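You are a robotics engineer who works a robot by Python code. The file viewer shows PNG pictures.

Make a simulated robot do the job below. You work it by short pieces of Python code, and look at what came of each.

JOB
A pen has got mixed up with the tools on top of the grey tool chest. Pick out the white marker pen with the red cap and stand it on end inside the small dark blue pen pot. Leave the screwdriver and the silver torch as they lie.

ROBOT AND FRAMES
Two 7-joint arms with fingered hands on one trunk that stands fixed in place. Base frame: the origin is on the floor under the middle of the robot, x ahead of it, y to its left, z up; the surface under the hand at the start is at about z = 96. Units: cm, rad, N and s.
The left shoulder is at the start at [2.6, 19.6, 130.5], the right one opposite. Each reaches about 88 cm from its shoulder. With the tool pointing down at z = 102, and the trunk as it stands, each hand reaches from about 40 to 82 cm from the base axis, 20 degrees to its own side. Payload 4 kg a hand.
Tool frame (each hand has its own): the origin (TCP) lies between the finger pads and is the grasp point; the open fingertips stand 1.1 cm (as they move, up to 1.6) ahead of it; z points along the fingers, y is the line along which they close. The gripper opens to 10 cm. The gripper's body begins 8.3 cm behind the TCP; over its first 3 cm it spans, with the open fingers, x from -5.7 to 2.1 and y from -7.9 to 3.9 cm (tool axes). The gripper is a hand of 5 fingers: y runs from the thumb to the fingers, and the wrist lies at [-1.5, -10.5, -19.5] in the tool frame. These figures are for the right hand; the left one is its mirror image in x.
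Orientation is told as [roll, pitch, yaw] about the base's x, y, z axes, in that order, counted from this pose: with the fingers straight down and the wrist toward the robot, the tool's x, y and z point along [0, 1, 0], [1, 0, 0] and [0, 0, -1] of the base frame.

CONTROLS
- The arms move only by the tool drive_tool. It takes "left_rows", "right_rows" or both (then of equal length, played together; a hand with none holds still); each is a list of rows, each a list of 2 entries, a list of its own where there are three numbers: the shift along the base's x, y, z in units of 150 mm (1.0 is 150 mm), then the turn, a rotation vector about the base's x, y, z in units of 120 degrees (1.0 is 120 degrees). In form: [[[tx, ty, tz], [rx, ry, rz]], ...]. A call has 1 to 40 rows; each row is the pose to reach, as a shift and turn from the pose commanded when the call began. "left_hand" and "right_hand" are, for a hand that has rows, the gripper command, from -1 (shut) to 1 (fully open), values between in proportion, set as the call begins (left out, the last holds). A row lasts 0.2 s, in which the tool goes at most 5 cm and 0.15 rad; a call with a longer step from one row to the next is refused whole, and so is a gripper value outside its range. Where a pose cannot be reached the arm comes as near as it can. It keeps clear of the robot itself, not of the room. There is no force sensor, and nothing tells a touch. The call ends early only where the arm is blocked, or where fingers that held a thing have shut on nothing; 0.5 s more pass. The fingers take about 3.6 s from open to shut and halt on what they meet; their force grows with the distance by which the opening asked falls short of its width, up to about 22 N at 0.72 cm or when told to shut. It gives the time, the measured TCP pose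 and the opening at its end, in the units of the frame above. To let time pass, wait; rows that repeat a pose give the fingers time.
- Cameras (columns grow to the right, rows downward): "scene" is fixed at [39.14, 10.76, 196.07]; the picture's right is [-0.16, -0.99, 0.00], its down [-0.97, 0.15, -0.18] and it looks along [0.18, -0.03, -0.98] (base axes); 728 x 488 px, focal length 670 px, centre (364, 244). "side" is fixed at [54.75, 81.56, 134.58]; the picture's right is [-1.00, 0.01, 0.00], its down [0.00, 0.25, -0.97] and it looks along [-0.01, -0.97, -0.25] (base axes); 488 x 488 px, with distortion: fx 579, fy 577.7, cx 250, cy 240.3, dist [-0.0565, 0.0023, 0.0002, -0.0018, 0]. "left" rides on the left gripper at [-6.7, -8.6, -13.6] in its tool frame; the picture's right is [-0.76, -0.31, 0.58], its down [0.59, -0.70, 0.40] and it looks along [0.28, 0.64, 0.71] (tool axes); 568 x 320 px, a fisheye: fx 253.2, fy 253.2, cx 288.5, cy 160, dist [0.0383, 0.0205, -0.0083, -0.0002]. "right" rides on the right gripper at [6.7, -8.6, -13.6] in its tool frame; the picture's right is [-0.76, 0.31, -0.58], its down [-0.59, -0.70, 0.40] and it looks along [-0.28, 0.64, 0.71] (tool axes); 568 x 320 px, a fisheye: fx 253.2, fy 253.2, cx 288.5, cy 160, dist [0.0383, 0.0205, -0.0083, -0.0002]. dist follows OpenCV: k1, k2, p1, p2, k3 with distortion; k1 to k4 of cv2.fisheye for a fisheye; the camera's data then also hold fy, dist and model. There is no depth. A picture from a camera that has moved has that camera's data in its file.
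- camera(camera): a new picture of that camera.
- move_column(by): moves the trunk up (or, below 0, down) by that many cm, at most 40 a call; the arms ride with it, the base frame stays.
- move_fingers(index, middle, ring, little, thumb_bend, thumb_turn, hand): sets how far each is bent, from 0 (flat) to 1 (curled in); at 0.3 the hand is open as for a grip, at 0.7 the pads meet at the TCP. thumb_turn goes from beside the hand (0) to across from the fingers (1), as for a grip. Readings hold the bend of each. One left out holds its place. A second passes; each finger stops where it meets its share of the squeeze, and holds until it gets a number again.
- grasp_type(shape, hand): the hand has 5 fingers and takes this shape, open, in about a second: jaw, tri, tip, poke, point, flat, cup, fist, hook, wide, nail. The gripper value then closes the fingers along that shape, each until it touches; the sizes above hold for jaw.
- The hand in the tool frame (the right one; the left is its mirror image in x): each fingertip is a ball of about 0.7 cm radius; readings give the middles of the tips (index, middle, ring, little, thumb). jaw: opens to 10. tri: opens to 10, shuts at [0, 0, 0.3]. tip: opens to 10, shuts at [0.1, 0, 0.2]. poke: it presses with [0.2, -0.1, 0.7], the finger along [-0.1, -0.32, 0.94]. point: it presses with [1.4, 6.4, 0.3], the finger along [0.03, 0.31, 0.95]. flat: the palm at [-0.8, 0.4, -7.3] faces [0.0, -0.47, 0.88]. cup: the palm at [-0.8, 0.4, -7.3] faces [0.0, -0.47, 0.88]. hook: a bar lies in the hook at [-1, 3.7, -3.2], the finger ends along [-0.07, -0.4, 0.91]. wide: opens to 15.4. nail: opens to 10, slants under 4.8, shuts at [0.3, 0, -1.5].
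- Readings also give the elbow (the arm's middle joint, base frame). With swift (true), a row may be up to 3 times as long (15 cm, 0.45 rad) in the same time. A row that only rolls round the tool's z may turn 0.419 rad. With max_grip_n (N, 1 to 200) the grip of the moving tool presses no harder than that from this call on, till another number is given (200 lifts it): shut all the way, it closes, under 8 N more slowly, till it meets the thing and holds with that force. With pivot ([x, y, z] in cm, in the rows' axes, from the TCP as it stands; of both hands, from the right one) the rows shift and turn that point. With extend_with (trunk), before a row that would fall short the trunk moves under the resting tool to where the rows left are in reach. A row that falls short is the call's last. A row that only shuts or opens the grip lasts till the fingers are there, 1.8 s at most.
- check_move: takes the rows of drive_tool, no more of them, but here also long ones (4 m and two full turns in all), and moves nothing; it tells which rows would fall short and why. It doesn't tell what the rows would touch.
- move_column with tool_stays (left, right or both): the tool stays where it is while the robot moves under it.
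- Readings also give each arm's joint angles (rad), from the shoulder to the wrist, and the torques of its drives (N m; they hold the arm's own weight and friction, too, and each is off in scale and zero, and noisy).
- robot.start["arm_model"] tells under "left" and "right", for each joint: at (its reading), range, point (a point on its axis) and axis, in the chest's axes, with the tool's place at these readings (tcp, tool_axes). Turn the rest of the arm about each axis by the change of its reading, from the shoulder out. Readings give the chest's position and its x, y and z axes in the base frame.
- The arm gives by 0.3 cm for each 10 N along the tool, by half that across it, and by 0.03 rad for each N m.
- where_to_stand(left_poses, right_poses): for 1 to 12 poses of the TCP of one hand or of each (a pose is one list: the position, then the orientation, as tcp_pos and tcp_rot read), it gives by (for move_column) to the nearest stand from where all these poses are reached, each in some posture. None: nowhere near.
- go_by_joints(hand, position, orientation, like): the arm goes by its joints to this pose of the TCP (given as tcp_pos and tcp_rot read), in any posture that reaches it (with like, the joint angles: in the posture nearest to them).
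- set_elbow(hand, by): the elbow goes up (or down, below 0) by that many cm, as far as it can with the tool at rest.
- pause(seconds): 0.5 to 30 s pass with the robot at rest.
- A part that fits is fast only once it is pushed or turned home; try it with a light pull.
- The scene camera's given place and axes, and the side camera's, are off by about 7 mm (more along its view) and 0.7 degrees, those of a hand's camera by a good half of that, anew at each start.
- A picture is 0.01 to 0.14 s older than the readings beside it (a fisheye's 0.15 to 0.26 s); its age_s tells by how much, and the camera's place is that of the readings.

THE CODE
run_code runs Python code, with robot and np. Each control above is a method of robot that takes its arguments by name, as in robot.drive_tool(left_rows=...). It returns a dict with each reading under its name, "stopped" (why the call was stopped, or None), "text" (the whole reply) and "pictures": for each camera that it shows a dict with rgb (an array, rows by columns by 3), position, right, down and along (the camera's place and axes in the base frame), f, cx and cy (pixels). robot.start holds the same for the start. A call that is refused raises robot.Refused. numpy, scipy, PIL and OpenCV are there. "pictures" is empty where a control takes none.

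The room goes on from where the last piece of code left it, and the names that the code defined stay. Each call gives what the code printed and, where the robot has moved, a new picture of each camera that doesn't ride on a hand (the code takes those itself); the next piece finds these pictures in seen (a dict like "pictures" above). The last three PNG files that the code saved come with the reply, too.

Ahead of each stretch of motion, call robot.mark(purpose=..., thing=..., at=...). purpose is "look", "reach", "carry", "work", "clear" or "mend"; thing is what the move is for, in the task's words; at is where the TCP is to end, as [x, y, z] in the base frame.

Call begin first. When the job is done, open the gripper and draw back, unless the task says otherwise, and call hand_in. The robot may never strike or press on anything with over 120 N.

Request:
begin()

```text
The code runs in /workdir/runs/start0.
time_s: 0.0
left_tcp_pos: [40.79, 31.26, 126.38]
left_tcp_rot: [-0.001, -0.001, 0.001]
left_finger_gap: 9.98
left_shape: jaw
left_bend: [0.3, 0.3, 0.3, 0.3, 0.3, 0.98]
left_fingertips: [[-0.58, 5.5, 0.11], [1.03, 5.73, 0.37], [2.84, 5.77, -0.04], [4.34, 5.41, -2.09], [-0.04, -5.81, 0.32]]
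left_joint angles: [0.955, 1.196, -0.25, 2.241, 1.318, -1.836, 0.738]
left_joint torques: [8.48, 5.84, 6.3, -0.93, -0.45, 0.74, -0.25]
left_elbow: [15.04, 51.26, 125.02]
right_tcp_pos: [58.61, -8.96, 131.89]
right_tcp_rot: [0.001, 0.0, 0.001]
right_finger_gap: 10.0
right_shape: jaw
right_bend: [0.3, 0.3, 0.3, 0.3, 0.3, 0.98]
right_fingertips: [[0.66, 5.45, 0.06], [-1.07, 5.73, 0.4], [-2.81, 5.66, 0.04], [-4.25, 5.34, -2.1], [-0.01, -5.84, 0.29]]
right_joint angles: [1.73, 0.513, -1.143, 1.573, -2.012, 1.717, -2.211]
right_joint torques: [22.91, 0.48, 9.19, -0.05, -1.37, -0.33, 0.02]
right_elbow: [33.45, -33.92, 136.15]
trunk travel left (down, up): [-50.2, 24.5]
chest position: [0.66, 0.15, 130.48]
chest axes: [[0.9998, 0.0, -0.0207], [0.0, 1.0, -0.0001], [0.0207, 0.0001, 0.9998]]
at 0 s; pictures: scene, side
```

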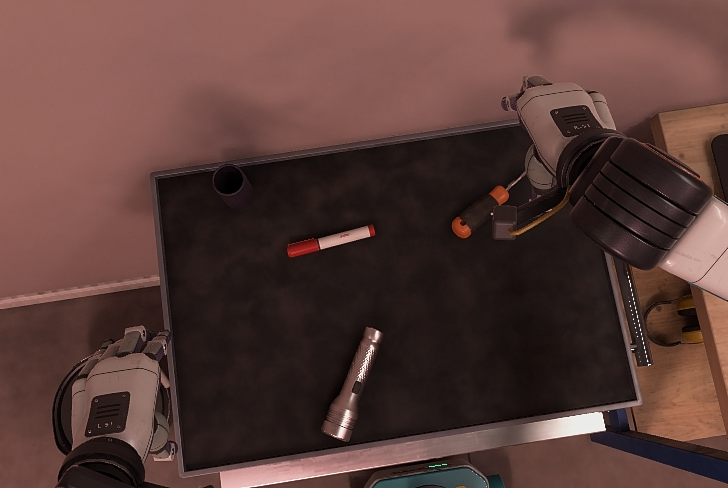

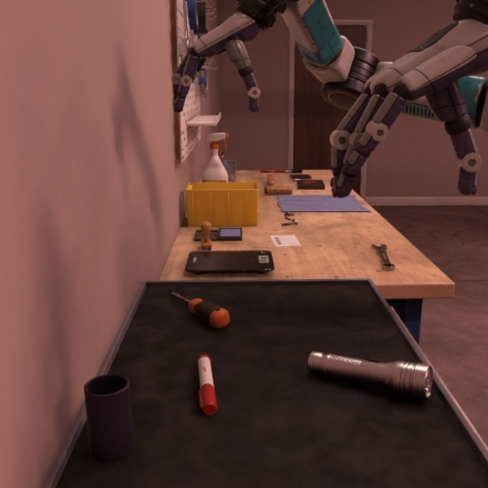

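```python
import cv2, pickle
from PIL import Image
S=robot.start
print(S.keys())
for k,p in S['pictures'].items():
    print(k,{a:b for a,b in p.items() if a!='rgb'})
print(S['arm_model'])
def crop(p,box,s,name,g=0.7):
    im=p['rgb'] if isinstance(p,dict) else p
    x0,y0,x1,y1=box
    c=np.array(im)[y0:y1,x0:x1]
    c=cv2.resize(c,None,fx=s,fy=s,interpolation=cv2.INTER_CUBIC)
    c=(255*(c/255.)**g).astype(np.uint8)
    Image.fromarray(c).save(name)
crop(S['pictures']['scene'],(190,140,410,280),5,'a.png',0.6)
crop(S['pictures']['side'],(50,330,260,488),5,'b.png',0.6)
```

```text
dict_keys(['stopped', 'text', 'time_s', 'left_tcp_pos', 'left_tcp_rot', 'left_finger_gap', 'left_shape', 'left_bend', 'left_fingertips', 'left_joint angles', 'left_joint torques', 'left_elbow', 'right_tcp_pos', 'right_tcp_rot', 'right_finger_gap', 'right_shape', 'right_bend', 'right_fingertips', 'right_joint angles', 'right_joint torques', 'right_elbow', 'trunk travel left (down, up)', 'chest position', 'chest axes', 'pictures', 'arm_model'])
scene {'position': array([ 39.14,  10.76, 196.07]), 'right': array([-0.1553, -0.9879,  0.    ]), 'down': array([-0.972 ,  0.1528, -0.1787]), 'along': array([ 0.1766, -0.0278, -0.9839]), 'f': 670.4, 'cx': 364.0, 'cy': 244.0, 'age_s': 0.087}
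right {'position': array([ 50.14,  -2.36, 145.69]), 'right': array([ 0.3076, -0.7576,  0.5757]), 'down': array([-0.7037, -0.5884, -0.3982]), 'along': array([ 0.6403, -0.2826, -0.7142]), 'f': 253.2, 'cx': 288.5, 'cy': 160.0, 'fy': 253.2, 'dist': array([ 0.0383,  0.0205, -0.0083, -0.0002]), 'model': 'fisheye', 'age_s': 0.175}
left {'position': array([ 32.43,  24.56, 140.05]), 'right': array([-0.3073, -0.7577, -0.5757]), 'down': array([-0.7049,  0.5877, -0.3972]), 'along': array([ 0.6393,  0.2838, -0.7147]), 'f': 253.2, 'cx': 288.5, 'cy': 160.0, 'fy': 253.2, 'dist': array([ 0.0383,  0.0205, -0.0083, -0.0002]), 'model': 'fisheye', 'age_s': 0.208}
side {'position': array([ 54.75,  81.56, 134.58]), 'right': array([-0.9999,  0.0146,  0.    ]), 'down': array([ 0.0036,  0.2499, -0.9683]), 'along': array([-0.0141, -0.9682, -0.2499]), 'f': 579.0, 'cx': 250.0, 'cy': 240.3, 'fy': 577.7, 'dist': array([-0.0565,  0.0023,  0.0002, -0.0018,  0.    ]), 'model': 'radial', 'age_s': 0.037}
{'left': {'at': [0.95504, 1.1952, -0.24993, 2.24083, 1.31842, -1.83609, 0.73793], 'range': [[-1.15192, 2.96706], [-0.40143, 2.56563], [-2.56563, 2.56563], [0.03491, 2.51327], [-2.86234, 2.86234], [-2.00713, 2.00713], [-3.00197, 3.00197]], 'point': [[1.95, 12.51, 0.03], [1.95, 19.61, 0.03], [5.03, 29.19, -2.15], [14.5, 51.26, -5.23], [20.68, 46.73, 2.07], [29.29, 32.75, 16.02], [32.68, 32.75, 11.7]], 'axis': [[0.0, -1.0, -0.0001], [0.5772, -0.0001, 0.8166], [-0.2996, -0.9303, 0.2117], [0.5933, -0.3554, -0.7222], [-0.3995, 0.6489, -0.6476], [-0.5285, -0.7402, -0.4157], [-0.6181, -0.0001, 0.7861]], 'slides': [False, False, False, False, False, False, False], 'tcp': [40.2, 31.25, -3.25], 'tool_axes': [[-0.0005, 1.0, -0.0003], [0.9998, 0.0005, 0.0206], [0.0206, -0.0003, -0.9998]]}, 'right': {'at': [1.72962, 0.51365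, -1.14249, 1.57219, -2.01254, 1.71793, -2.21151], 'range': [[-1.15192, 2.96706], [-0.40143, 2.56563], [-2.56563, 2.56563], [0.03491, 2.51327], [-2.86234, 2.86234], [-2.00713, 2.00713], [-3.00197, 3.00197]], 'point': [[1.95, -12.53, 0.03], [1.95, -19.63, 0.03], [10.8, -24.69, 1.45], [32.6, -34.08, 6.23], [39.01, -27.53, 11.53], [47.07, -10.45, 21.89], [50.47, -10.45, 17.56]], 'axis': [[0.0, -1.0, -0.0001], [0.1586, 0.0001, -0.9873], [0.86, -0.4913, 0.1381], [-0.3458, -0.3619, 0.8657], [0.3741, 0.793, 0.4809], [-0.6301, 0.5978, -0.4956], [0.6182, 0.0001, -0.786]], 'slides': [False, False, False, False, False, False, False], 'tcp': [57.99, -8.95, 2.61], 'tool_axes': [[0.0, 1.0, 0.0001], [0.9998, 0.0, 0.0207], [0.0207, 0.0001, -0.9998]]}}
at 0 s; pictures: a.png, b.png
```

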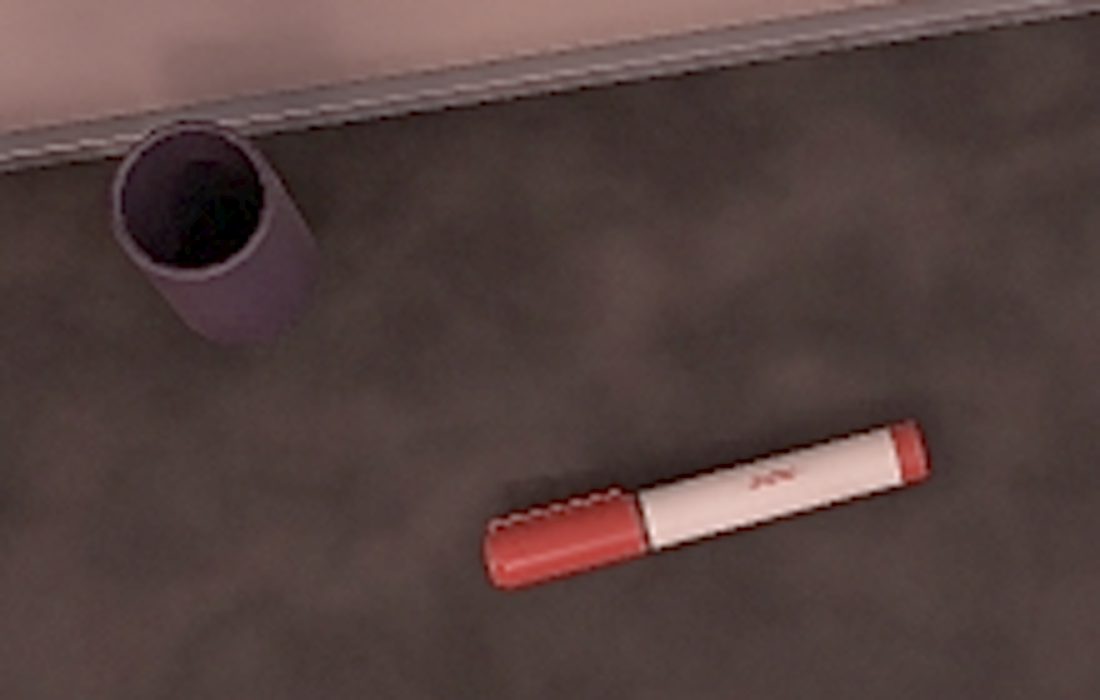

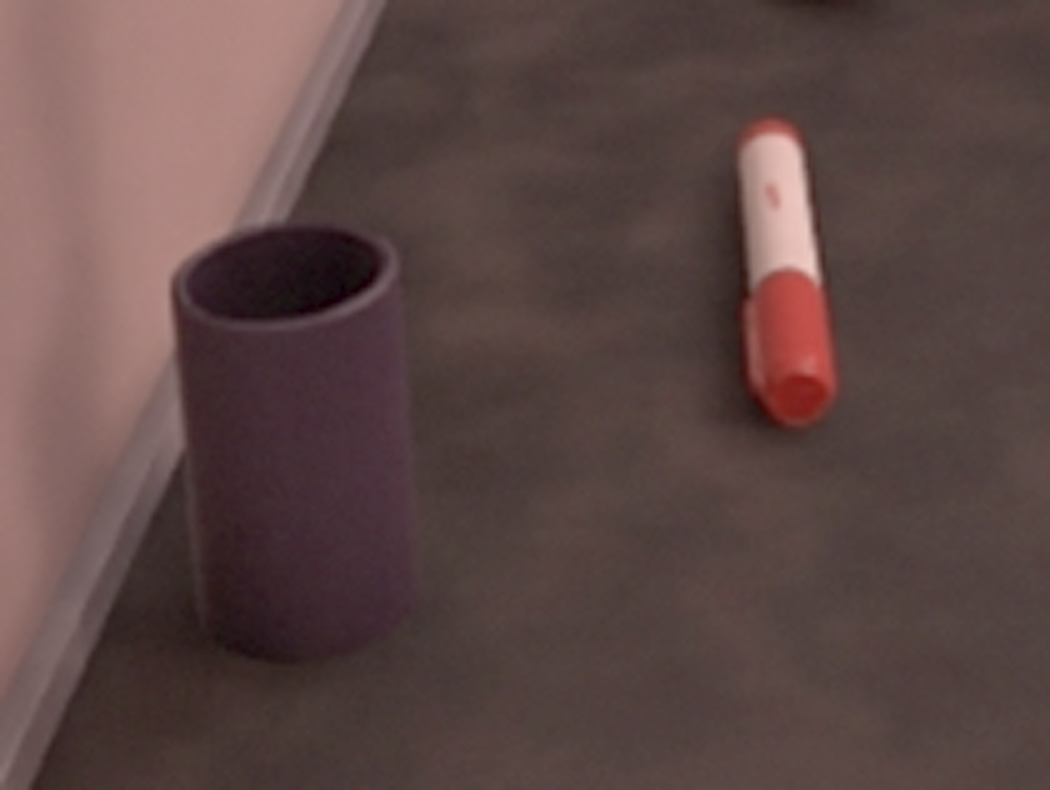

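```python
from scipy.spatial.transform import Rotation as Rot
np.set_printoptions(precision=2,suppress=True)
def Kd(p):
    return np.array([[p['f'],0,p['cx']],[0,p.get('fy',p['f']),p['cy']],[0,0,1.]])
def ray(p,u,v):
    pt=np.array([[[u,v]]],float)
    m=p.get('model')
    if m=='fisheye': n=cv2.fisheye.undistortPoints(pt,Kd(p),np.array(p['dist'],float))[0,0]
    elif m: n=cv2.undistortPoints(pt,Kd(p),np.array(p['dist'],float))[0,0]
    else: n=[(u-p['cx'])/p['f'],(v-p['cy'])/p['f']]
    d=n[0]*np.array(p['right'])+n[1]*np.array(p['down'])+np.array(p['along'])
    return np.array(p['position'],float),d/np.linalg.norm(d)
def proj(p,X):
    X=np.atleast_2d(X).astype(float)-p['position']
    C=np.stack([X@p['right'],X@p['down'],X@p['along']],1)
    m=p.get('model')
    if m=='fisheye': return cv2.fisheye.projectPoints(C[:,None],np.zeros(3),np.zeros(3),Kd(p),np.array(p['dist'],float))[0][:,0]
    return cv2.projectPoints(C,np.zeros(3),np.zeros(3),Kd(p),np.array(p.get('dist',np.zeros(5)),float))[0][:,0]
def tri(*rs):
    A=np.zeros((3,3));b=np.zeros(3)
    for o,d in rs:
        M=np.eye(3)-np.outer(d,d);A+=M;b+=M@o
    X=np.linalg.solve(A,b)
    return X,[round(float(np.linalg.norm(np.cross(X-o,d))),2) for o,d in rs]
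def onz(r,z):
    o,d=r;return o+d*(z-o[2])/d[2]
P=S['pictures'];sc=P['scene'];sd=P['side']
fa=lambda x,y:ray(sc,190+x/5-.4,140+y/5-.4)
fb=lambda x,y:ray(sd,50+x/5-.4,330+y/5-.4)
print('rim',tri(fa(193,199),fb(286,276)))
print('capend',tri(fa(490,557),fb(799,398)))
print('tail',tri(fa(926,448),fb(771,143)))
print('capjoin',tri(fa(643,522),fb(787,300)))
print('potbase',tri(fa(243,270),fb(308,603)))
for z in (96,97):
    print(z,onz(fa(490,557),z),onz(fa(926,448),z),onz(fb(799,398),z),onz(fb(771,143),z))
crop(P['left'],(0,0,568,320),2,'a.png',0.6)
crop(P['right'],(0,0,568,320),2,'b.png',0.6)
crop(P['side'],(0,0,488,488),2,'c.png',0.6)
```

```text
rim (array([ 68.53,  25.83, 104.14]), [0.67, 0.67])
capend (array([58.16, 19.39, 97.38]), [0.57, 0.57])
tail (array([59.52,  6.  , 97.57]), [0.71, 0.71])
capjoin (array([58.61, 14.72, 97.41]), [0.68, 0.68])
potbase (array([68.57, 25.87, 96.12]), [0.69, 0.69])
96 [57.83 19.53 96.  ] [59.11  5.95 96.  ] [58.88 16.88 96.  ] [60.48  2.48 96.  ]
97 [57.65 19.44 97.  ] [58.91  6.   97.  ] [58.78 18.56 97.  ] [60.33  4.53 97.  ]
at 0 s; pictures: a.png, b.png, c.png
```

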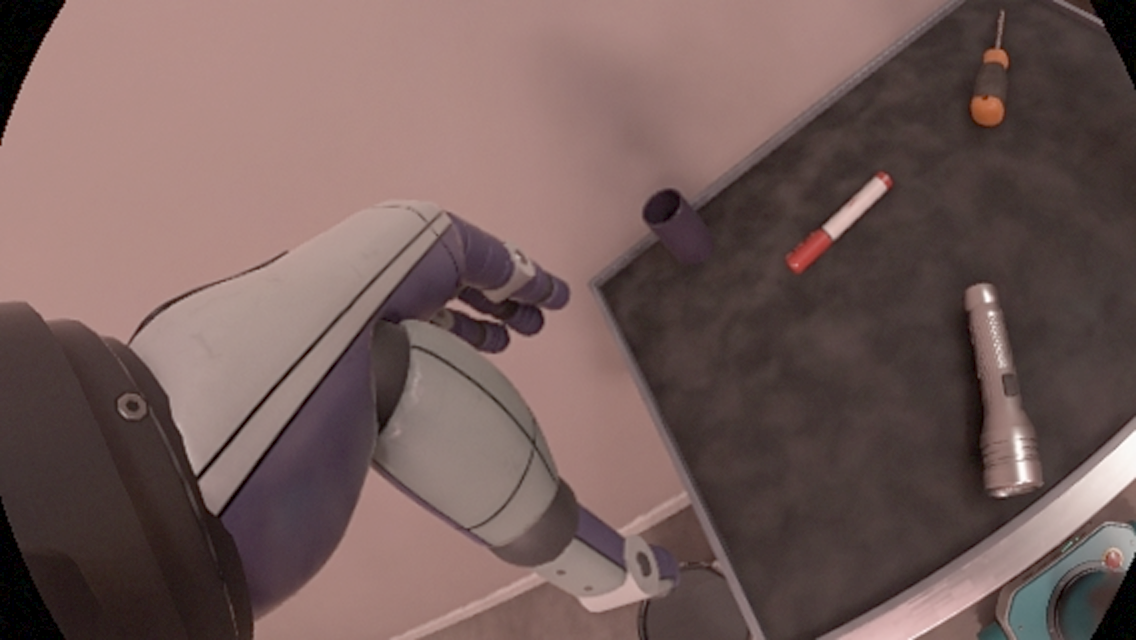

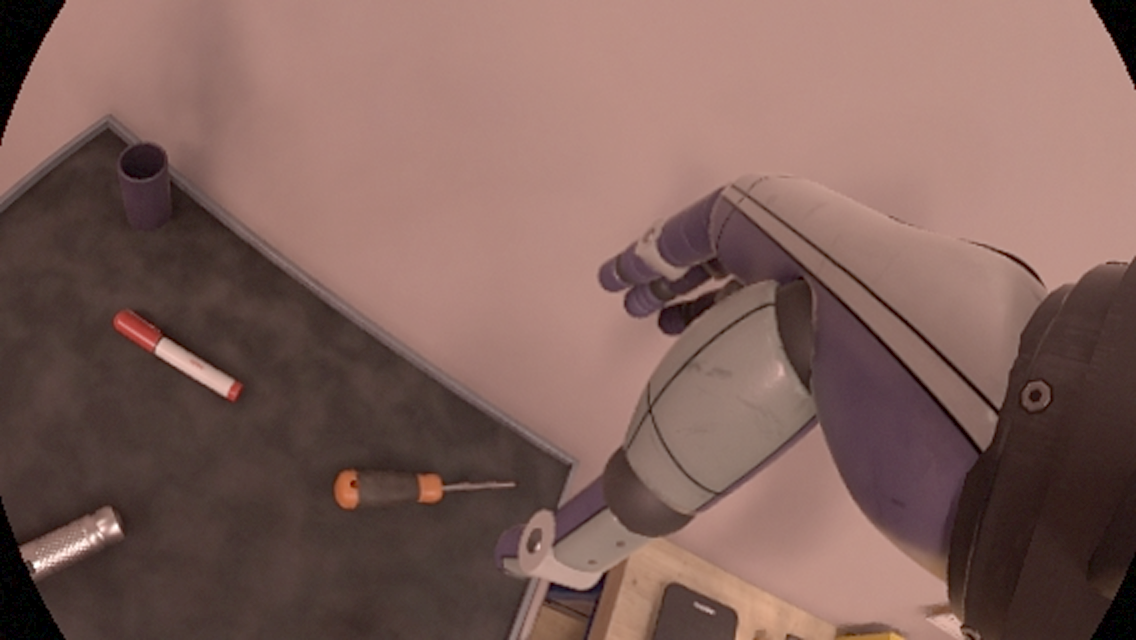

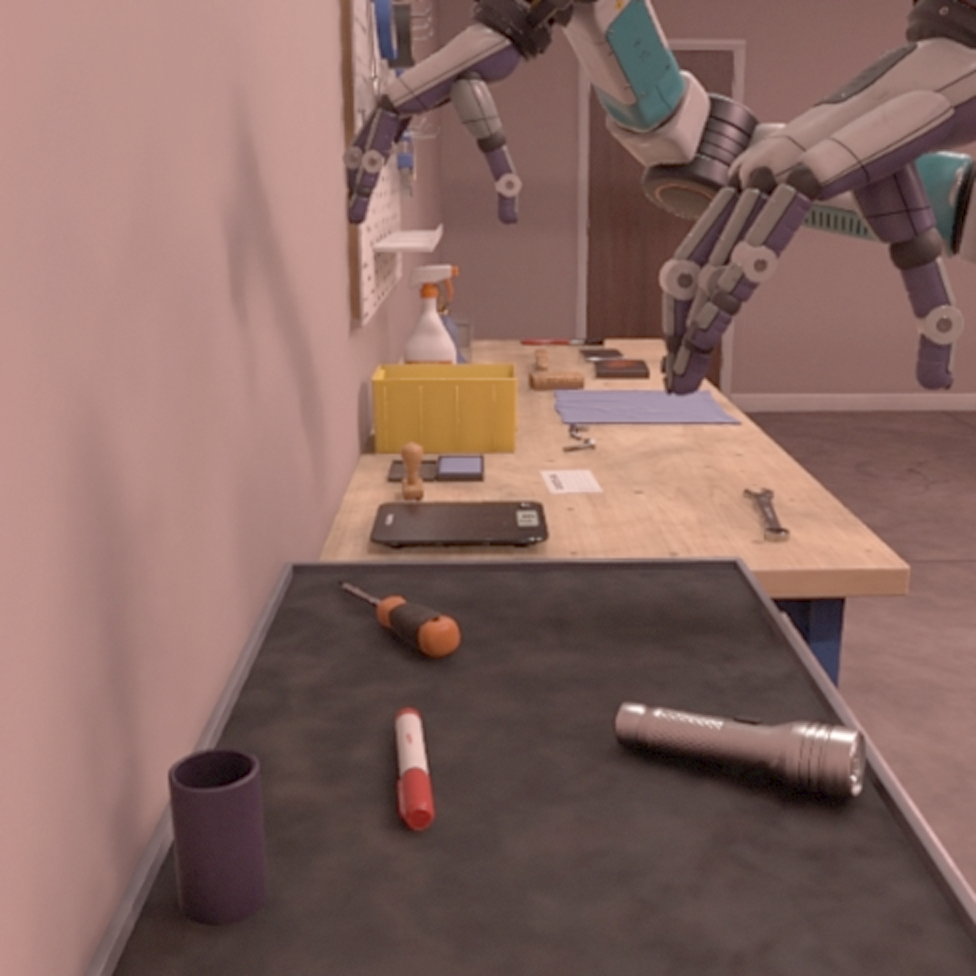

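```python
crop(P['left'],(280,70,460,170),6,'a.png',0.6)
crop(P['right'],(30,45,190,215),6,'b.png',0.6)
crop(P['scene'],(0,0,728,488),2,'c.png',0.6)
```

```text
at 0 s; pictures: a.png, b.png, c.png
```

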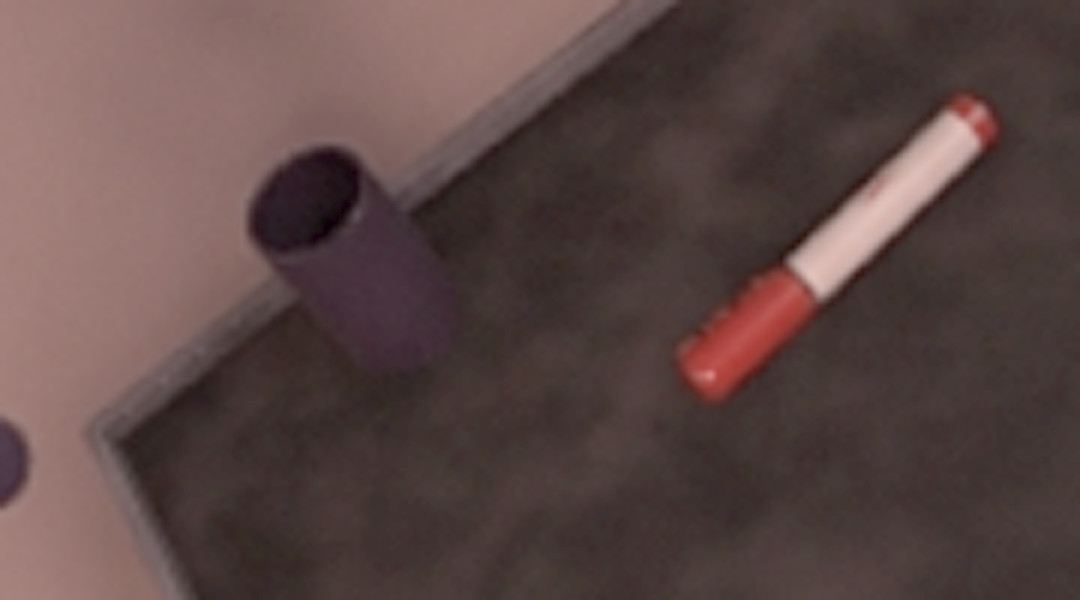

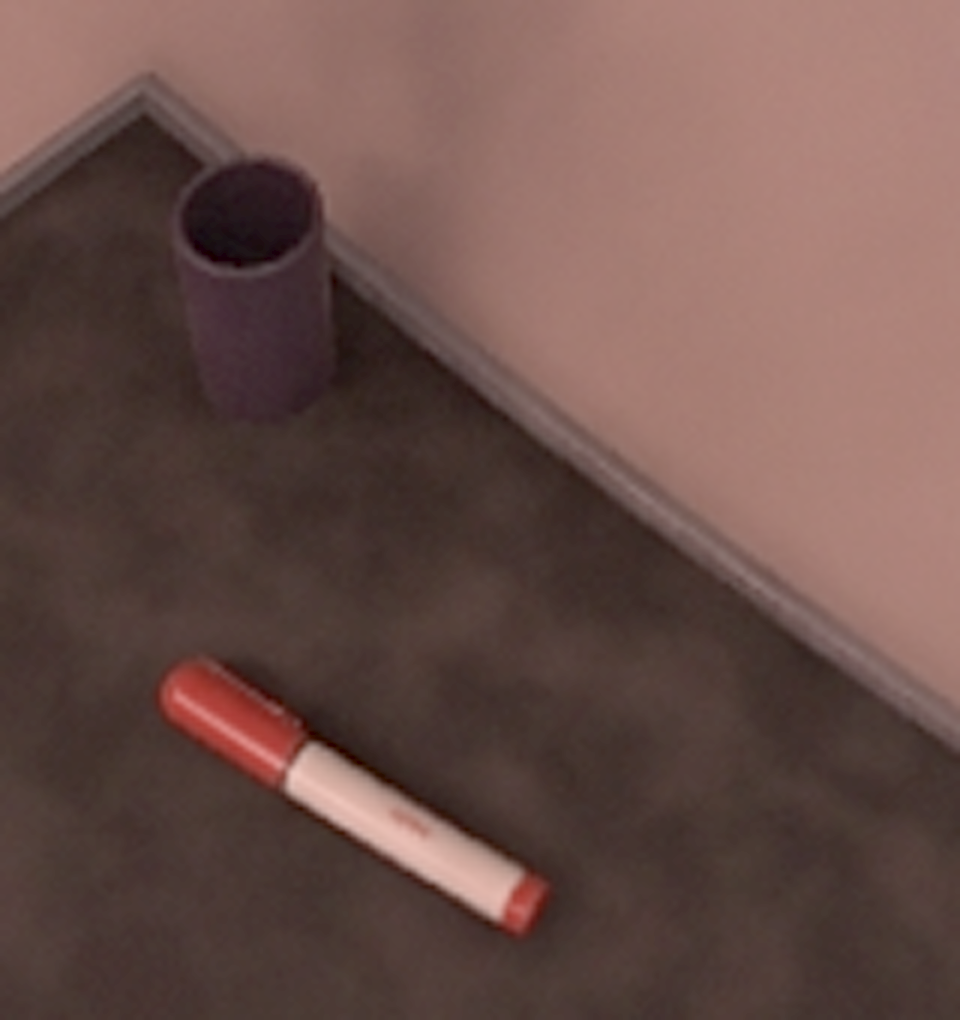

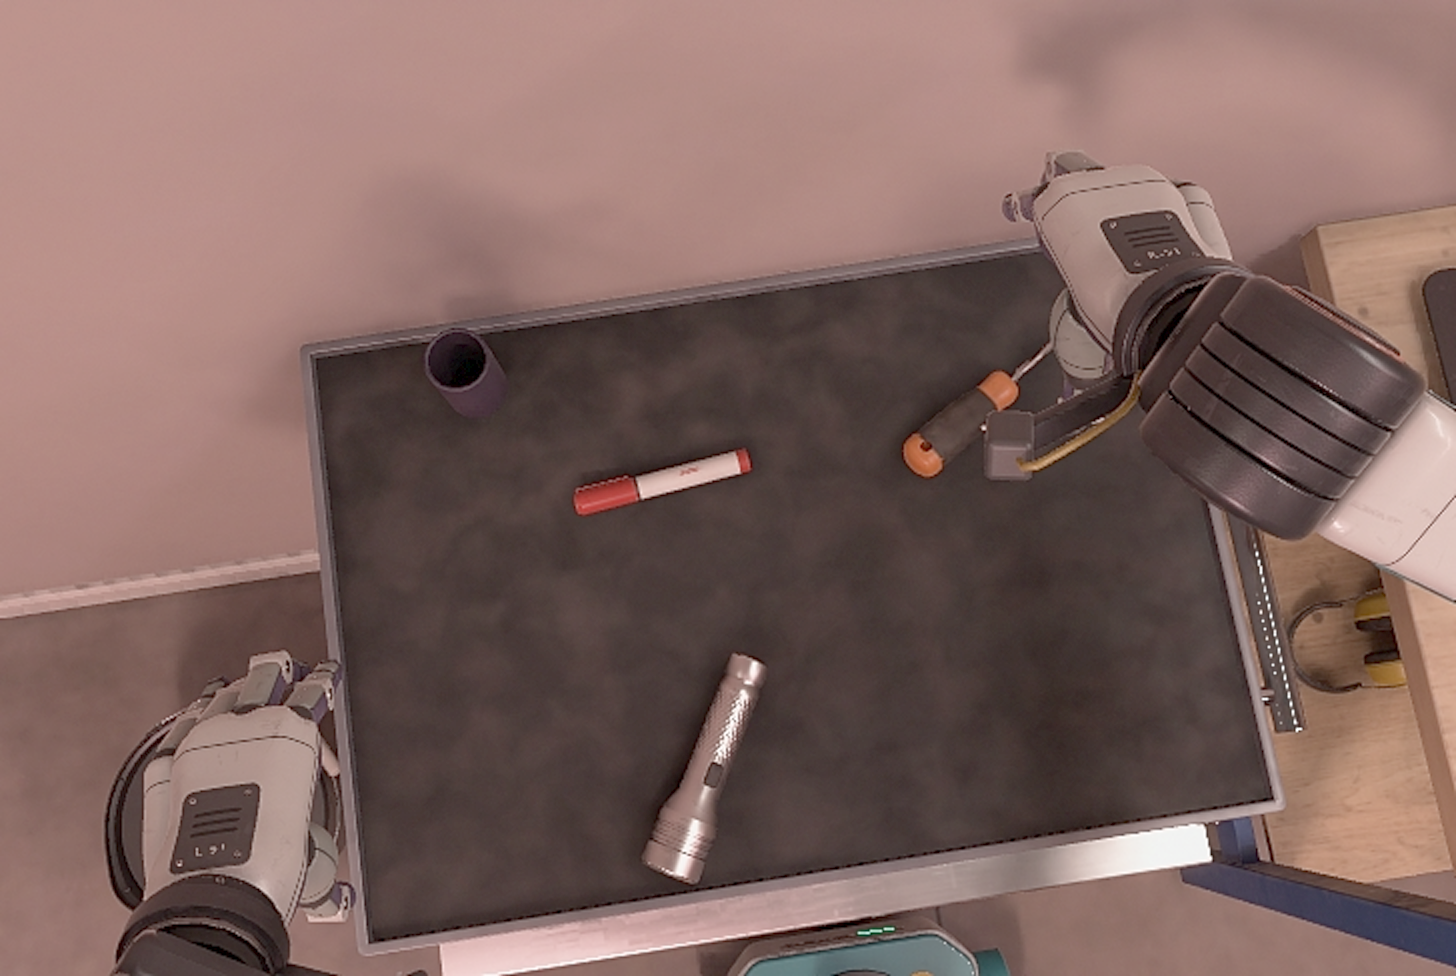

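```python
from scipy.optimize import least_squares
R0=np.array([[0,1,0],[1,0,0],[0,0,-1.]]).T
def Rtool(rpy): return Rot.from_euler('xyz',rpy).as_matrix()@R0
def rpy_of(R): return Rot.from_matrix(R@R0.T).as_euler('xyz')
def c2(x,y,s=2,o=(0,0)): return (o[0]+(x+.5)/s-.5,o[1]+(y+.5)/s-.5)
A_=lambda x,y:c2(x,y,5,(190,140));B_=lambda x,y:c2(x,y,5,(50,330));L_=lambda x,y:c2(x,y,6,(280,70));R_=lambda x,y:c2(x,y,6,(30,45))
obs={'rim':dict(scene=A_(193,199),side=B_(286,276),left=L_(305,199),right=R_(249,215)),
'capend':dict(scene=A_(490,557),side=B_(799,398),left=L_(697,382),right=R_(170,682)),
'tail':dict(scene=A_(926,448),side=B_(771,143),left=L_(982,110),right=R_(533,909)),
'join':dict(scene=A_(643,522),left=L_(802,283),right=R_(297,764)),
'cFL':dict(scene=c2(302,346),left=L_(87,433),right=R_(148,74)),
'cFR':dict(side=c2(290,562),right=c2(577,463)),
'cNR':dict(side=c2(743,559),scene=c2(1284,808)),
'sbutt':dict(scene=c2(924,455),side=c2(438,636),left=c2(987,109),right=c2(353,490)),
'stip':dict(side=c2(341,584),left=c2(1002,11),right=c2(515,484)),
'ttail':dict(scene=c2(749,657),side=c2(620,722),left=c2(980,290),right=c2(116,522)),
'thead':dict(scene=c2(669,873),side=c2(856,764),left=c2(1014,488)),
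}
def tipw(S,h,i): return np.array(S[h+'_tcp_pos'])+Rtool(S[h+'_tcp_rot'])@np.array(S[h+'_fingertips'][i])
known=[('side',tipw(S,'left',4),c2(934,372)),('side',tipw(S,'right',4),c2(508,213)),('side',tipw(S,'right',0),c2(358,211)),
('left',tipw(S,'left',0),c2(553,293)),('left',tipw(S,'left',1),c2(528,318)),('left',tipw(S,'left',2),c2(493,337)),
('right',tipw(S,'right',0),c2(615,276)),('right',tipw(S,'right',1),c2(640,301)),('right',tipw(S,'right',2),c2(674,319))]
cams=['scene','side','left','right']
def adj(p,x):
    q=dict(p);R=Rot.from_rotvec(x[3:]).as_matrix()
    q['position']=p['position']+x[:3]
    for a in('right','down','along'):q[a]=R@p[a]
    return q
for c,X,uv in known: print(c,proj(P[c],X)[0],uv)
names=list(obs)
X0=np.array([tri(*[ray(P[c],*uv) for c,uv in obs[n].items()])[0] for n in names])
def res(x):
    r=[];Q={}
    for i,c in enumerate(cams):
        d=x[6*i:6*i+6];Q[c]=adj(P[c],d);k=1 if i<2 else .55
        r+=list(d[:3]/(.5*k))+list(d[3:]/(.008*k))
    X=x[24:].reshape(-1,3)
    for n,Xi in zip(names,X):
        for c,uv in obs[n].items(): r+=list((proj(Q[c],Xi)[0]-.5-uv)/.7)
    for c,Xi,uv in known: r+=list((proj(Q[c],Xi)[0]-.5-uv)/1.5)
    return np.array(r)
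sol=least_squares(res,np.r_[np.zeros(24),X0.ravel()])
cov=np.linalg.inv(sol.jac.T@sol.jac);sg=np.sqrt(np.diag(cov))
print(sol.cost)
for i,c in enumerate(cams):print(c,sol.x[6*i:6*i+3],np.degrees(sol.x[6*i+3:6*i+6]))
for n,X,s,x0 in zip(names,sol.x[24:].reshape(-1,3),sg[24:].reshape(-1,3),X0):print(n,X,s,x0)
Q={c:adj(P[c],sol.x[6*i:6*i+6]) for i,c in enumerate(cams)}
print('wall foot',onz(ray(Q['scene'],*c2(10,617)),0),onz(ray(Q['scene'],*c2(310,572)),0))
print('rim', [onz(ray(Q['scene'],*A_(*uv)),104) for uv in [(113,205),(273,193),(190,118),(193,280),(122,205),(264,193)]])
```

```text
side [463.21 191.13] (466.75, 185.75)
side [254.24 111.68] (253.75, 106.25)
side [179.93 110.37] (178.75, 105.25)
left [276.49 151.35] (276.25, 146.25)
left [263.41 162.25] (263.75, 158.75)
left [244.96 172.43] (246.25, 168.25)
right [298.36 150.31] (307.25, 137.75)
right [312.09 162.02] (319.75, 150.25)
right [329.23 172.8 ] (336.75, 159.25)
28.30724499322359
scene [ 0.22 -0.06  0.88] [-0.26 -0.6   0.26]
side [ 0.21 -0.45 -0.09] [ 0.37 -0.15 -0.11]
left [-0.2   0.18 -0.01] [-0.03  0.14  0.05]
right [-0.64 -0.04 -0.86] [ 0.11  0.22 -0.33]
rim [ 69.33  25.58 103.88] [0.16 0.13 0.18] [ 69.04  25.67 104.52]
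capend [58.9  19.1  96.92] [0.15 0.13 0.2 ] [58.68 19.26 97.61]
tail [60.35  5.56 97.01] [0.15 0.14 0.21] [60.11  5.87 97.81]
join [59.41 14.3  96.95] [0.18 0.13 0.34] [58.99 14.44 98.23]
cFL [74.57 38.63 96.37] [0.28 0.21 0.41] [73.48 38.02 98.28]
cFR [ 74.14 -28.48  97.15] [0.24 0.35 0.34] [ 74.53 -28.02  98.3 ]
cNR [ 28.8  -28.89  96.93] [0.19 0.32 0.36] [ 28.35 -27.55  98.26]
sbutt [58.64 -7.67 97.67] [0.15 0.16 0.24] [58.43 -7.22 98.54]
stip [ 68.23 -22.54  96.86] [0.21 0.28 0.3 ] [ 68.55 -22.34  97.64]
ttail [45.36  7.8  97.55] [0.13 0.13 0.21] [45.24  8.06 98.21]
thead [31.31 15.87 98.39] [0.13 0.15 0.22] [31.1  16.15 99.21]
wall foot [ 73.74 111.49   0.  ] [73.75 67.42  0.  ]
rim [array([ 69.52,  27.91, 104.  ]), array([ 69.19,  23.32, 104.  ]), array([ 71.78,  25.43, 104.  ]), array([ 66.96,  25.89, 104.  ]), array([ 69.48,  27.65, 104.  ]), array([ 69.23,  23.57, 104.  ])]
at 0 s; pictures: none, as the robot has not moved
```

```python
from scipy.spatial.transform import Slerp
def rows_from(p0,Ra,poses):
    return [[list(map(float,(np.array(p)-p0)/15)),list(map(float,Rot.from_matrix(R@Ra.T).as_rotvec()/np.radians(120)))] for p,R in poses]
def lin(p0,Ra,p1,Rb,n):
    s=Slerp([0,1],Rot.from_matrix([Ra,Rb]))
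    return [(np.array(p0)+(np.array(p1)-np.array(p0))*t,s(t).as_matrix()) for t in np.arange(1,n+1)/n]
p0=np.array(S['left_tcp_pos']);Ra=Rtool(S['left_tcp_rot'])
for nm,g,roll,yaws in (('thumbdown',[59.2,16.3,97.4],np.pi/2,(-45,-60,-80)),('natural',[60.1,7.8,97.4],-np.pi/2,(30,50))):
  for yaw in yaws:
    Rg=Rtool([0,0,.106]);Rp=Rtool([roll,0,np.radians(yaw)])
    up=np.array(g)+[0,0,8]
    poses=lin(p0,Ra,up,Rg,6)+lin(up,Rg,g,Rg,2)+lin(g,Rg,up,Rg,2)+lin(up,Rg,[69.3,25.6,118],Rp,14)+lin([69.3,25.6,118],Rp,[69.3,25.6,107],Rp,3)
    r=robot.check_move(left_rows=rows_from(p0,Ra,poses))
    print(nm,yaw,r['text'])
```

```text
thumbdown -45 every row is in reach
left fingertips at the last pose, as now bent (base frame): [[73.2, 21.7, 106.4], [73.6, 21.9, 108.1], [73.4, 21.5, 109.8], [71.6, 20.4, 111.3], [65.4, 29.9, 107.0]]
thumbdown -60 every row is in reach
left fingertips at the last pose, as now bent (base frame): [[72.1, 20.8, 106.4], [72.5, 20.9, 108.1], [72.2, 20.6, 109.8], [70.1, 20.0, 111.3], [66.7, 30.8, 107.0]]
thumbdown -80 every row is in reach
left fingertips at the last pose, as now bent (base frame): [[70.3, 20.2, 106.4], [70.7, 20.1, 108.1], [70.3, 19.9, 109.8], [68.2, 20.0, 111.3], [68.6, 31.4, 107.0]]
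natural 30 every row is in reach
left fingertips at the last pose, as now bent (base frame): [[74.1, 28.3, 107.6], [74.4, 28.1, 105.9], [74.3, 28.5, 104.2], [72.8, 30.1, 102.7], [64.4, 22.4, 107.0]]
natural 50 every row is in reach
left fingertips at the last pose, as now bent (base frame): [[72.8, 29.8, 107.6], [73.3, 29.7, 105.9], [73.0, 30.0, 104.2], [71.1, 31.0, 102.7], [65.8, 21.0, 107.0]]
at 0 s; pictures: scene, side
```

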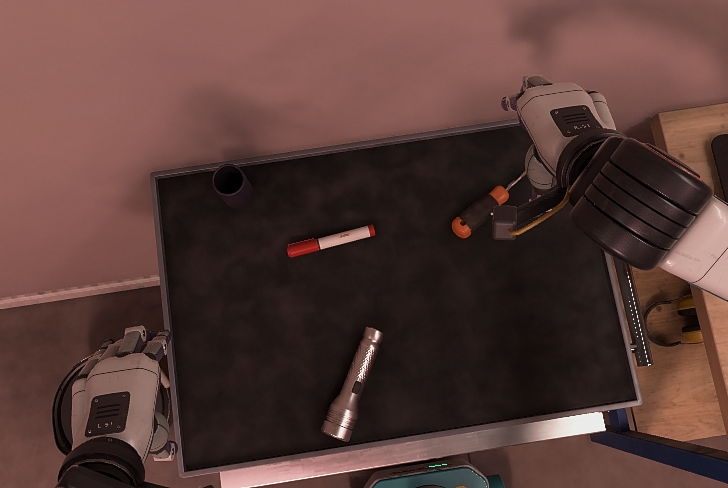

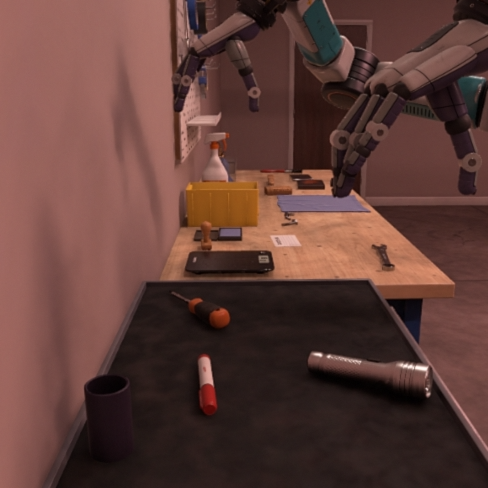

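```python
M=S['arm_model']['left'];CP=np.array(S['chest position']);CA=np.array(S['chest axes']).T
def fk(q,M=M):
    R=np.eye(3);t=np.zeros(3);pts=[]
    for i in range(7):
        a=np.array(M['axis'][i]);a/=np.linalg.norm(a);p=np.array(M['point'][i])
        pts.append(R@p+t)
        Ri=Rot.from_rotvec(a*(q[i]-M['at'][i])).as_matrix()
        t=R@(p-Ri@p)+t;R=R@Ri
    return CP+CA@(R@np.array(M['tcp'])+t),CA@R@np.array(M['tool_axes']).T,np.array([CP+CA@p for p in pts])
print(fk(M['at']))
rng=np.array(M['range'])
def ik(p,R,q0):
    def f(q):
        a,b,_=fk(q);return np.r_[(a-p),30*Rot.from_matrix(b@R.T).as_rotvec(),.3*(q-q0)]
    return least_squares(f,q0,bounds=(rng[:,0],rng[:,1])).x
for nm,g,roll,yaws in (('thumbdown',[59.2,16.3,97.4],np.pi/2,(-60,-80)),('natural',[60.1,7.8,97.4],-np.pi/2,(50,70))):
  for yaw in yaws:
    Rg=Rtool([0,0,.106]);Rp=Rtool([roll,0,np.radians(yaw)])
    up=np.array(g)+[0,0,8]
    poses=lin(p0,Ra,up,Rg,6)+lin(up,Rg,g,Rg,2)+lin(g,Rg,up,Rg,2)+lin(up,Rg,[69.3,25.6,118],Rp,14)+lin([69.3,25.6,118],Rp,[69.3,25.6,107],Rp,3)
    q=np.array(M['at'])
    for i,(p,R) in enumerate(poses):
        q=ik(p,R,q)
        if i in(7,16,23,26):print(nm,yaw,i,q,fk(q)[2][3],fk(q)[2][5])
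ims=[robot.camera(camera='side')['pictures']['side']['rgb'].astype(float) for i in range(4)]
crop(np.mean(ims,0).astype(np.uint8),(180,345,240,425),12,'a.png',0.6)
ims=[robot.camera(camera='scene')['pictures']['scene']['rgb'].astype(float) for i in range(4)]
crop(np.mean(ims,0).astype(np.uint8),(280,215,385,265),12,'b.png',0.6)
```

```text
(array([ 40.78,  31.4 , 126.4 ]), array([[-0.,  1., -0.],
       [ 1.,  0., -0.],
       [-0., -0., -1.]]), array([[  2.61,  12.66, 130.47],
       [  2.61,  19.76, 130.47],
       [  5.64,  29.34, 128.22],
       [ 15.05,  51.41, 124.95],
       [ 21.38,  46.88, 132.12],
       [ 30.28,  32.9 , 145.89],
       [ 33.58,  32.9 , 141.5 ]]))
thumbdown -60 7 [ 0.81  0.6  -0.86  1.71  0.46 -1.4   0.88] [ 25.01  37.21 110.96] [ 48.59  16.68 116.89]
thumbdown -60 16 [ 1.08  0.73 -1.1   1.86  0.16 -1.32  0.38] [ 27.04  40.71 118.19] [ 46.19  15.86 123.56]
thumbdown -60 23 [ 1.13  0.94 -1.28  1.79 -0.31 -0.69  0.05] [ 23.19  45.82 121.29] [ 47.16  24.96 119.5 ]
thumbdown -60 26 [ 0.9   0.85 -1.24  1.62 -0.7  -0.64  0.31] [ 22.39  43.67 115.49] [ 47.16  24.96 108.5 ]
thumbdown -80 7 [ 0.81  0.6  -0.86  1.71  0.46 -1.4   0.88] [ 25.01  37.21 110.96] [ 48.59  16.68 116.89]
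thumbdown -80 16 [ 0.99  0.83 -1.04  1.92  0.17 -1.07  0.34] [ 24.2   43.34 117.64] [ 44.87  19.62 122.43]
thumbdown -80 23 [ 1.    1.02 -1.08  1.68 -0.27 -0.11 -0.03] [ 20.22  47.57 120.3 ] [ 48.28  32.57 119.5 ]
thumbdown -80 26 [ 0.6   0.8  -0.7   1.51 -0.44  0.06 -0.18] [ 18.32  43.11 110.59] [ 48.28  32.57 108.51]
natural 50 7 [ 0.9   0.42 -0.98  1.61  0.4  -1.46  0.99] [ 28.62  31.52 111.18] [ 49.49   8.18 116.89]
natural 50 16 [ 0.67  0.63 -0.48  1.83  0.48 -1.05  1.33] [ 21.97  38.8  109.26] [ 46.77  23.97 122.58]
natural 50 23 [ 0.46  0.37 -0.05  1.7   0.31 -0.54  1.67] [ 18.99  31.97 102.73] [ 47.61  30.08 116.51]
natural 50 26 [ 0.36  0.34 -0.1   1.5   0.31 -0.24  1.63] [ 16.14  31.09 100.88] [ 47.61  30.08 105.51]
natural 70 7 [ 0.9   0.42 -0.98  1.61  0.4  -1.46  0.99] [ 28.62  31.52 111.18] [ 49.49   8.18 116.89]
natural 70 16 [ 0.65  0.59 -0.54  1.9   0.18 -1.15  1.54] [ 22.02  37.52 108.23] [ 45.16  20.26 121.61]
natural 70 23 [ 0.46  0.22 -0.12  1.75 -0.46 -0.74  2.19] [ 19.72  26.82 101.41] [ 47.39  22.39 116.51]
natural 70 26 [ 0.34  0.09 -0.02  1.56 -0.74 -0.44  2.36] [16.24 22.78 98.97] [ 47.39  22.39 105.51]
at 0 s; pictures: a.png, b.png
```

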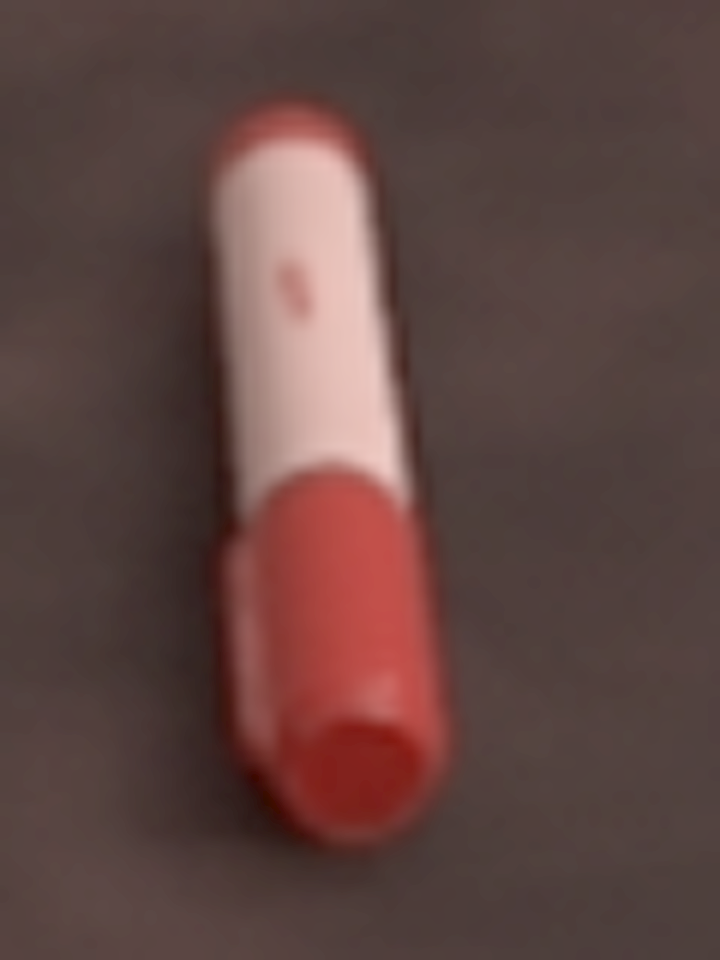

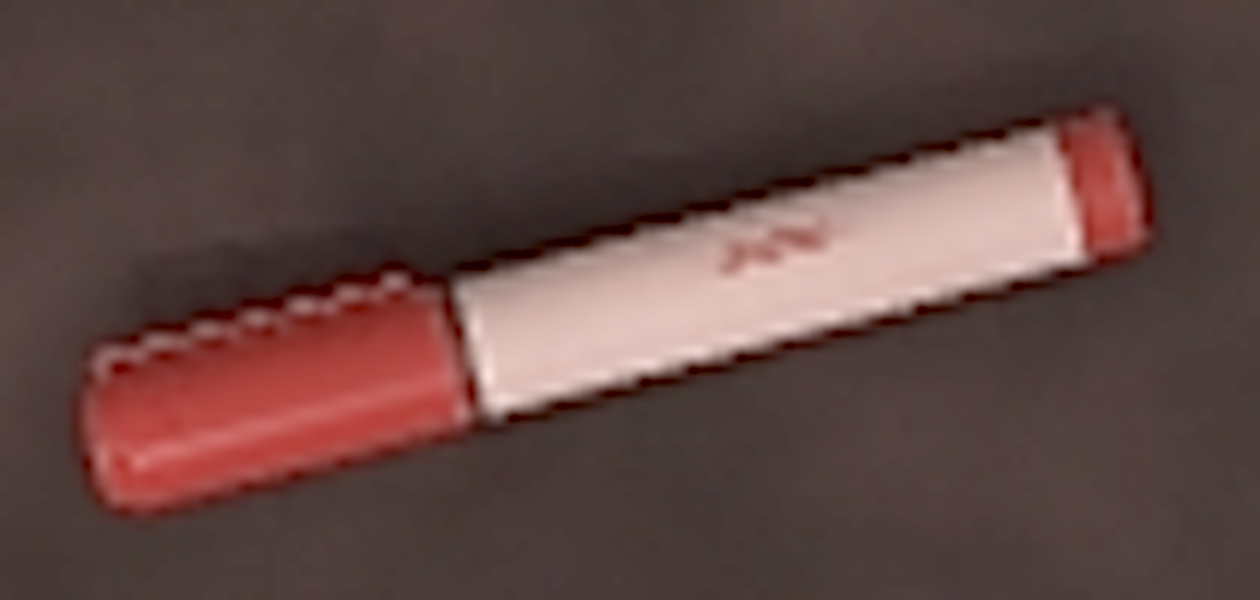

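```python
cmd=[np.array(S['left_tcp_pos']),Rtool(S['left_tcp_rot'])]
def show(r):
    print('stopped',r['stopped'],'t',r['time_s'])
    for k in('tcp_pos','tcp_rot','finger_gap','bend','fingertips','joint angles','joint torques','elbow'):print(k,r['left_'+k])
def drive(poses,**kw):
    r=robot.drive_tool(left_rows=rows_from(cmd[0],cmd[1],poses),**kw)
    cmd[0],cmd[1]=np.array(poses[-1][0],float),poses[-1][1]
    show(r)
    if r['stopped']:print(r['text'])
    return r
def ease(t): return t*t*(3-2*t)
def bez(pts,t):
    pts=[np.array(p,float) for p in pts]
    while len(pts)>1: pts=[a+(b-a)*t for a,b in zip(pts,pts[1:])]
    return pts[0]
def curve(pts,Rb,n):
    s=Slerp([0,1],Rot.from_matrix([cmd[1],Rb]))
    return [(bez([cmd[0]]+pts,ease(t)),s(ease(t)).as_matrix()) for t in np.arange(1,n+1)/n]
Rg=Rtool([0,0,.106])
pre=[59.25,16.3,101.5]
robot.mark(purpose='reach',thing='white marker pen with the red cap',at=[59.25,16.3,97.3])
r=robot.grasp_type(shape='tri',hand='left');show(r)
r=drive(curve([[57,18,117],pre],Rg,14),left_hand=-0.15)
r1=r
P1={c:robot.camera(camera=c)['pictures'][c] for c in cams}
crop(P1['left'],(0,0,568,320),2,'a.png',0.6)
crop(P1['right'],(0,45,240,225),5,'b.png',0.6)
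crop(P1['side'],(130,290,290,430),7,'c.png',0.6)
```

```text
stopped None t 0.9
tcp_pos [40.78, 31.27, 126.39]
tcp_rot [-0.001, -0.001, 0.003]
finger_gap 9.98
bend [0.31, 0.3, 0.9, 0.91, 0.29, 0.98]
fingertips [[-0.83, 5.49, 0.07], [0.93, 5.73, 0.4], [2.36, -1.49, -3.4], [3.57, -1.38, -4.11], [-0.04, -5.81, 0.32]]
joint angles [0.955, 1.196, -0.25, 2.241, 1.318, -1.836, 0.738]
joint torques [8.78, 5.52, 6.47, -1.06, -0.46, 0.72, -0.25]
elbow [15.1, 51.42, 124.9]
stopped None t 4.8
tcp_pos [59.25, 16.19, 101.66]
tcp_rot [-0.005, -0.002, 0.104]
finger_gap 4.36
bend [0.53, 0.53, 0.94, 0.96, 0.52, 1.0]
fingertips [[-0.91, 2.77, 0.36], [0.88, 2.85, 0.3], [2.37, -1.78, -4.09], [3.29, -1.6, -4.85], [-0.05, -2.83, 0.21]]
joint angles [0.908, 0.639, -0.895, 1.752, 0.548, -1.457, 0.913]
joint torques [15.04, 2.49, 7.75, 3.85, -0.46, 0.56, -0.22]
elbow [26.24, 38.34, 113.86]
at 5 s; pictures: scene, side, a.png, b.png, c.png
```

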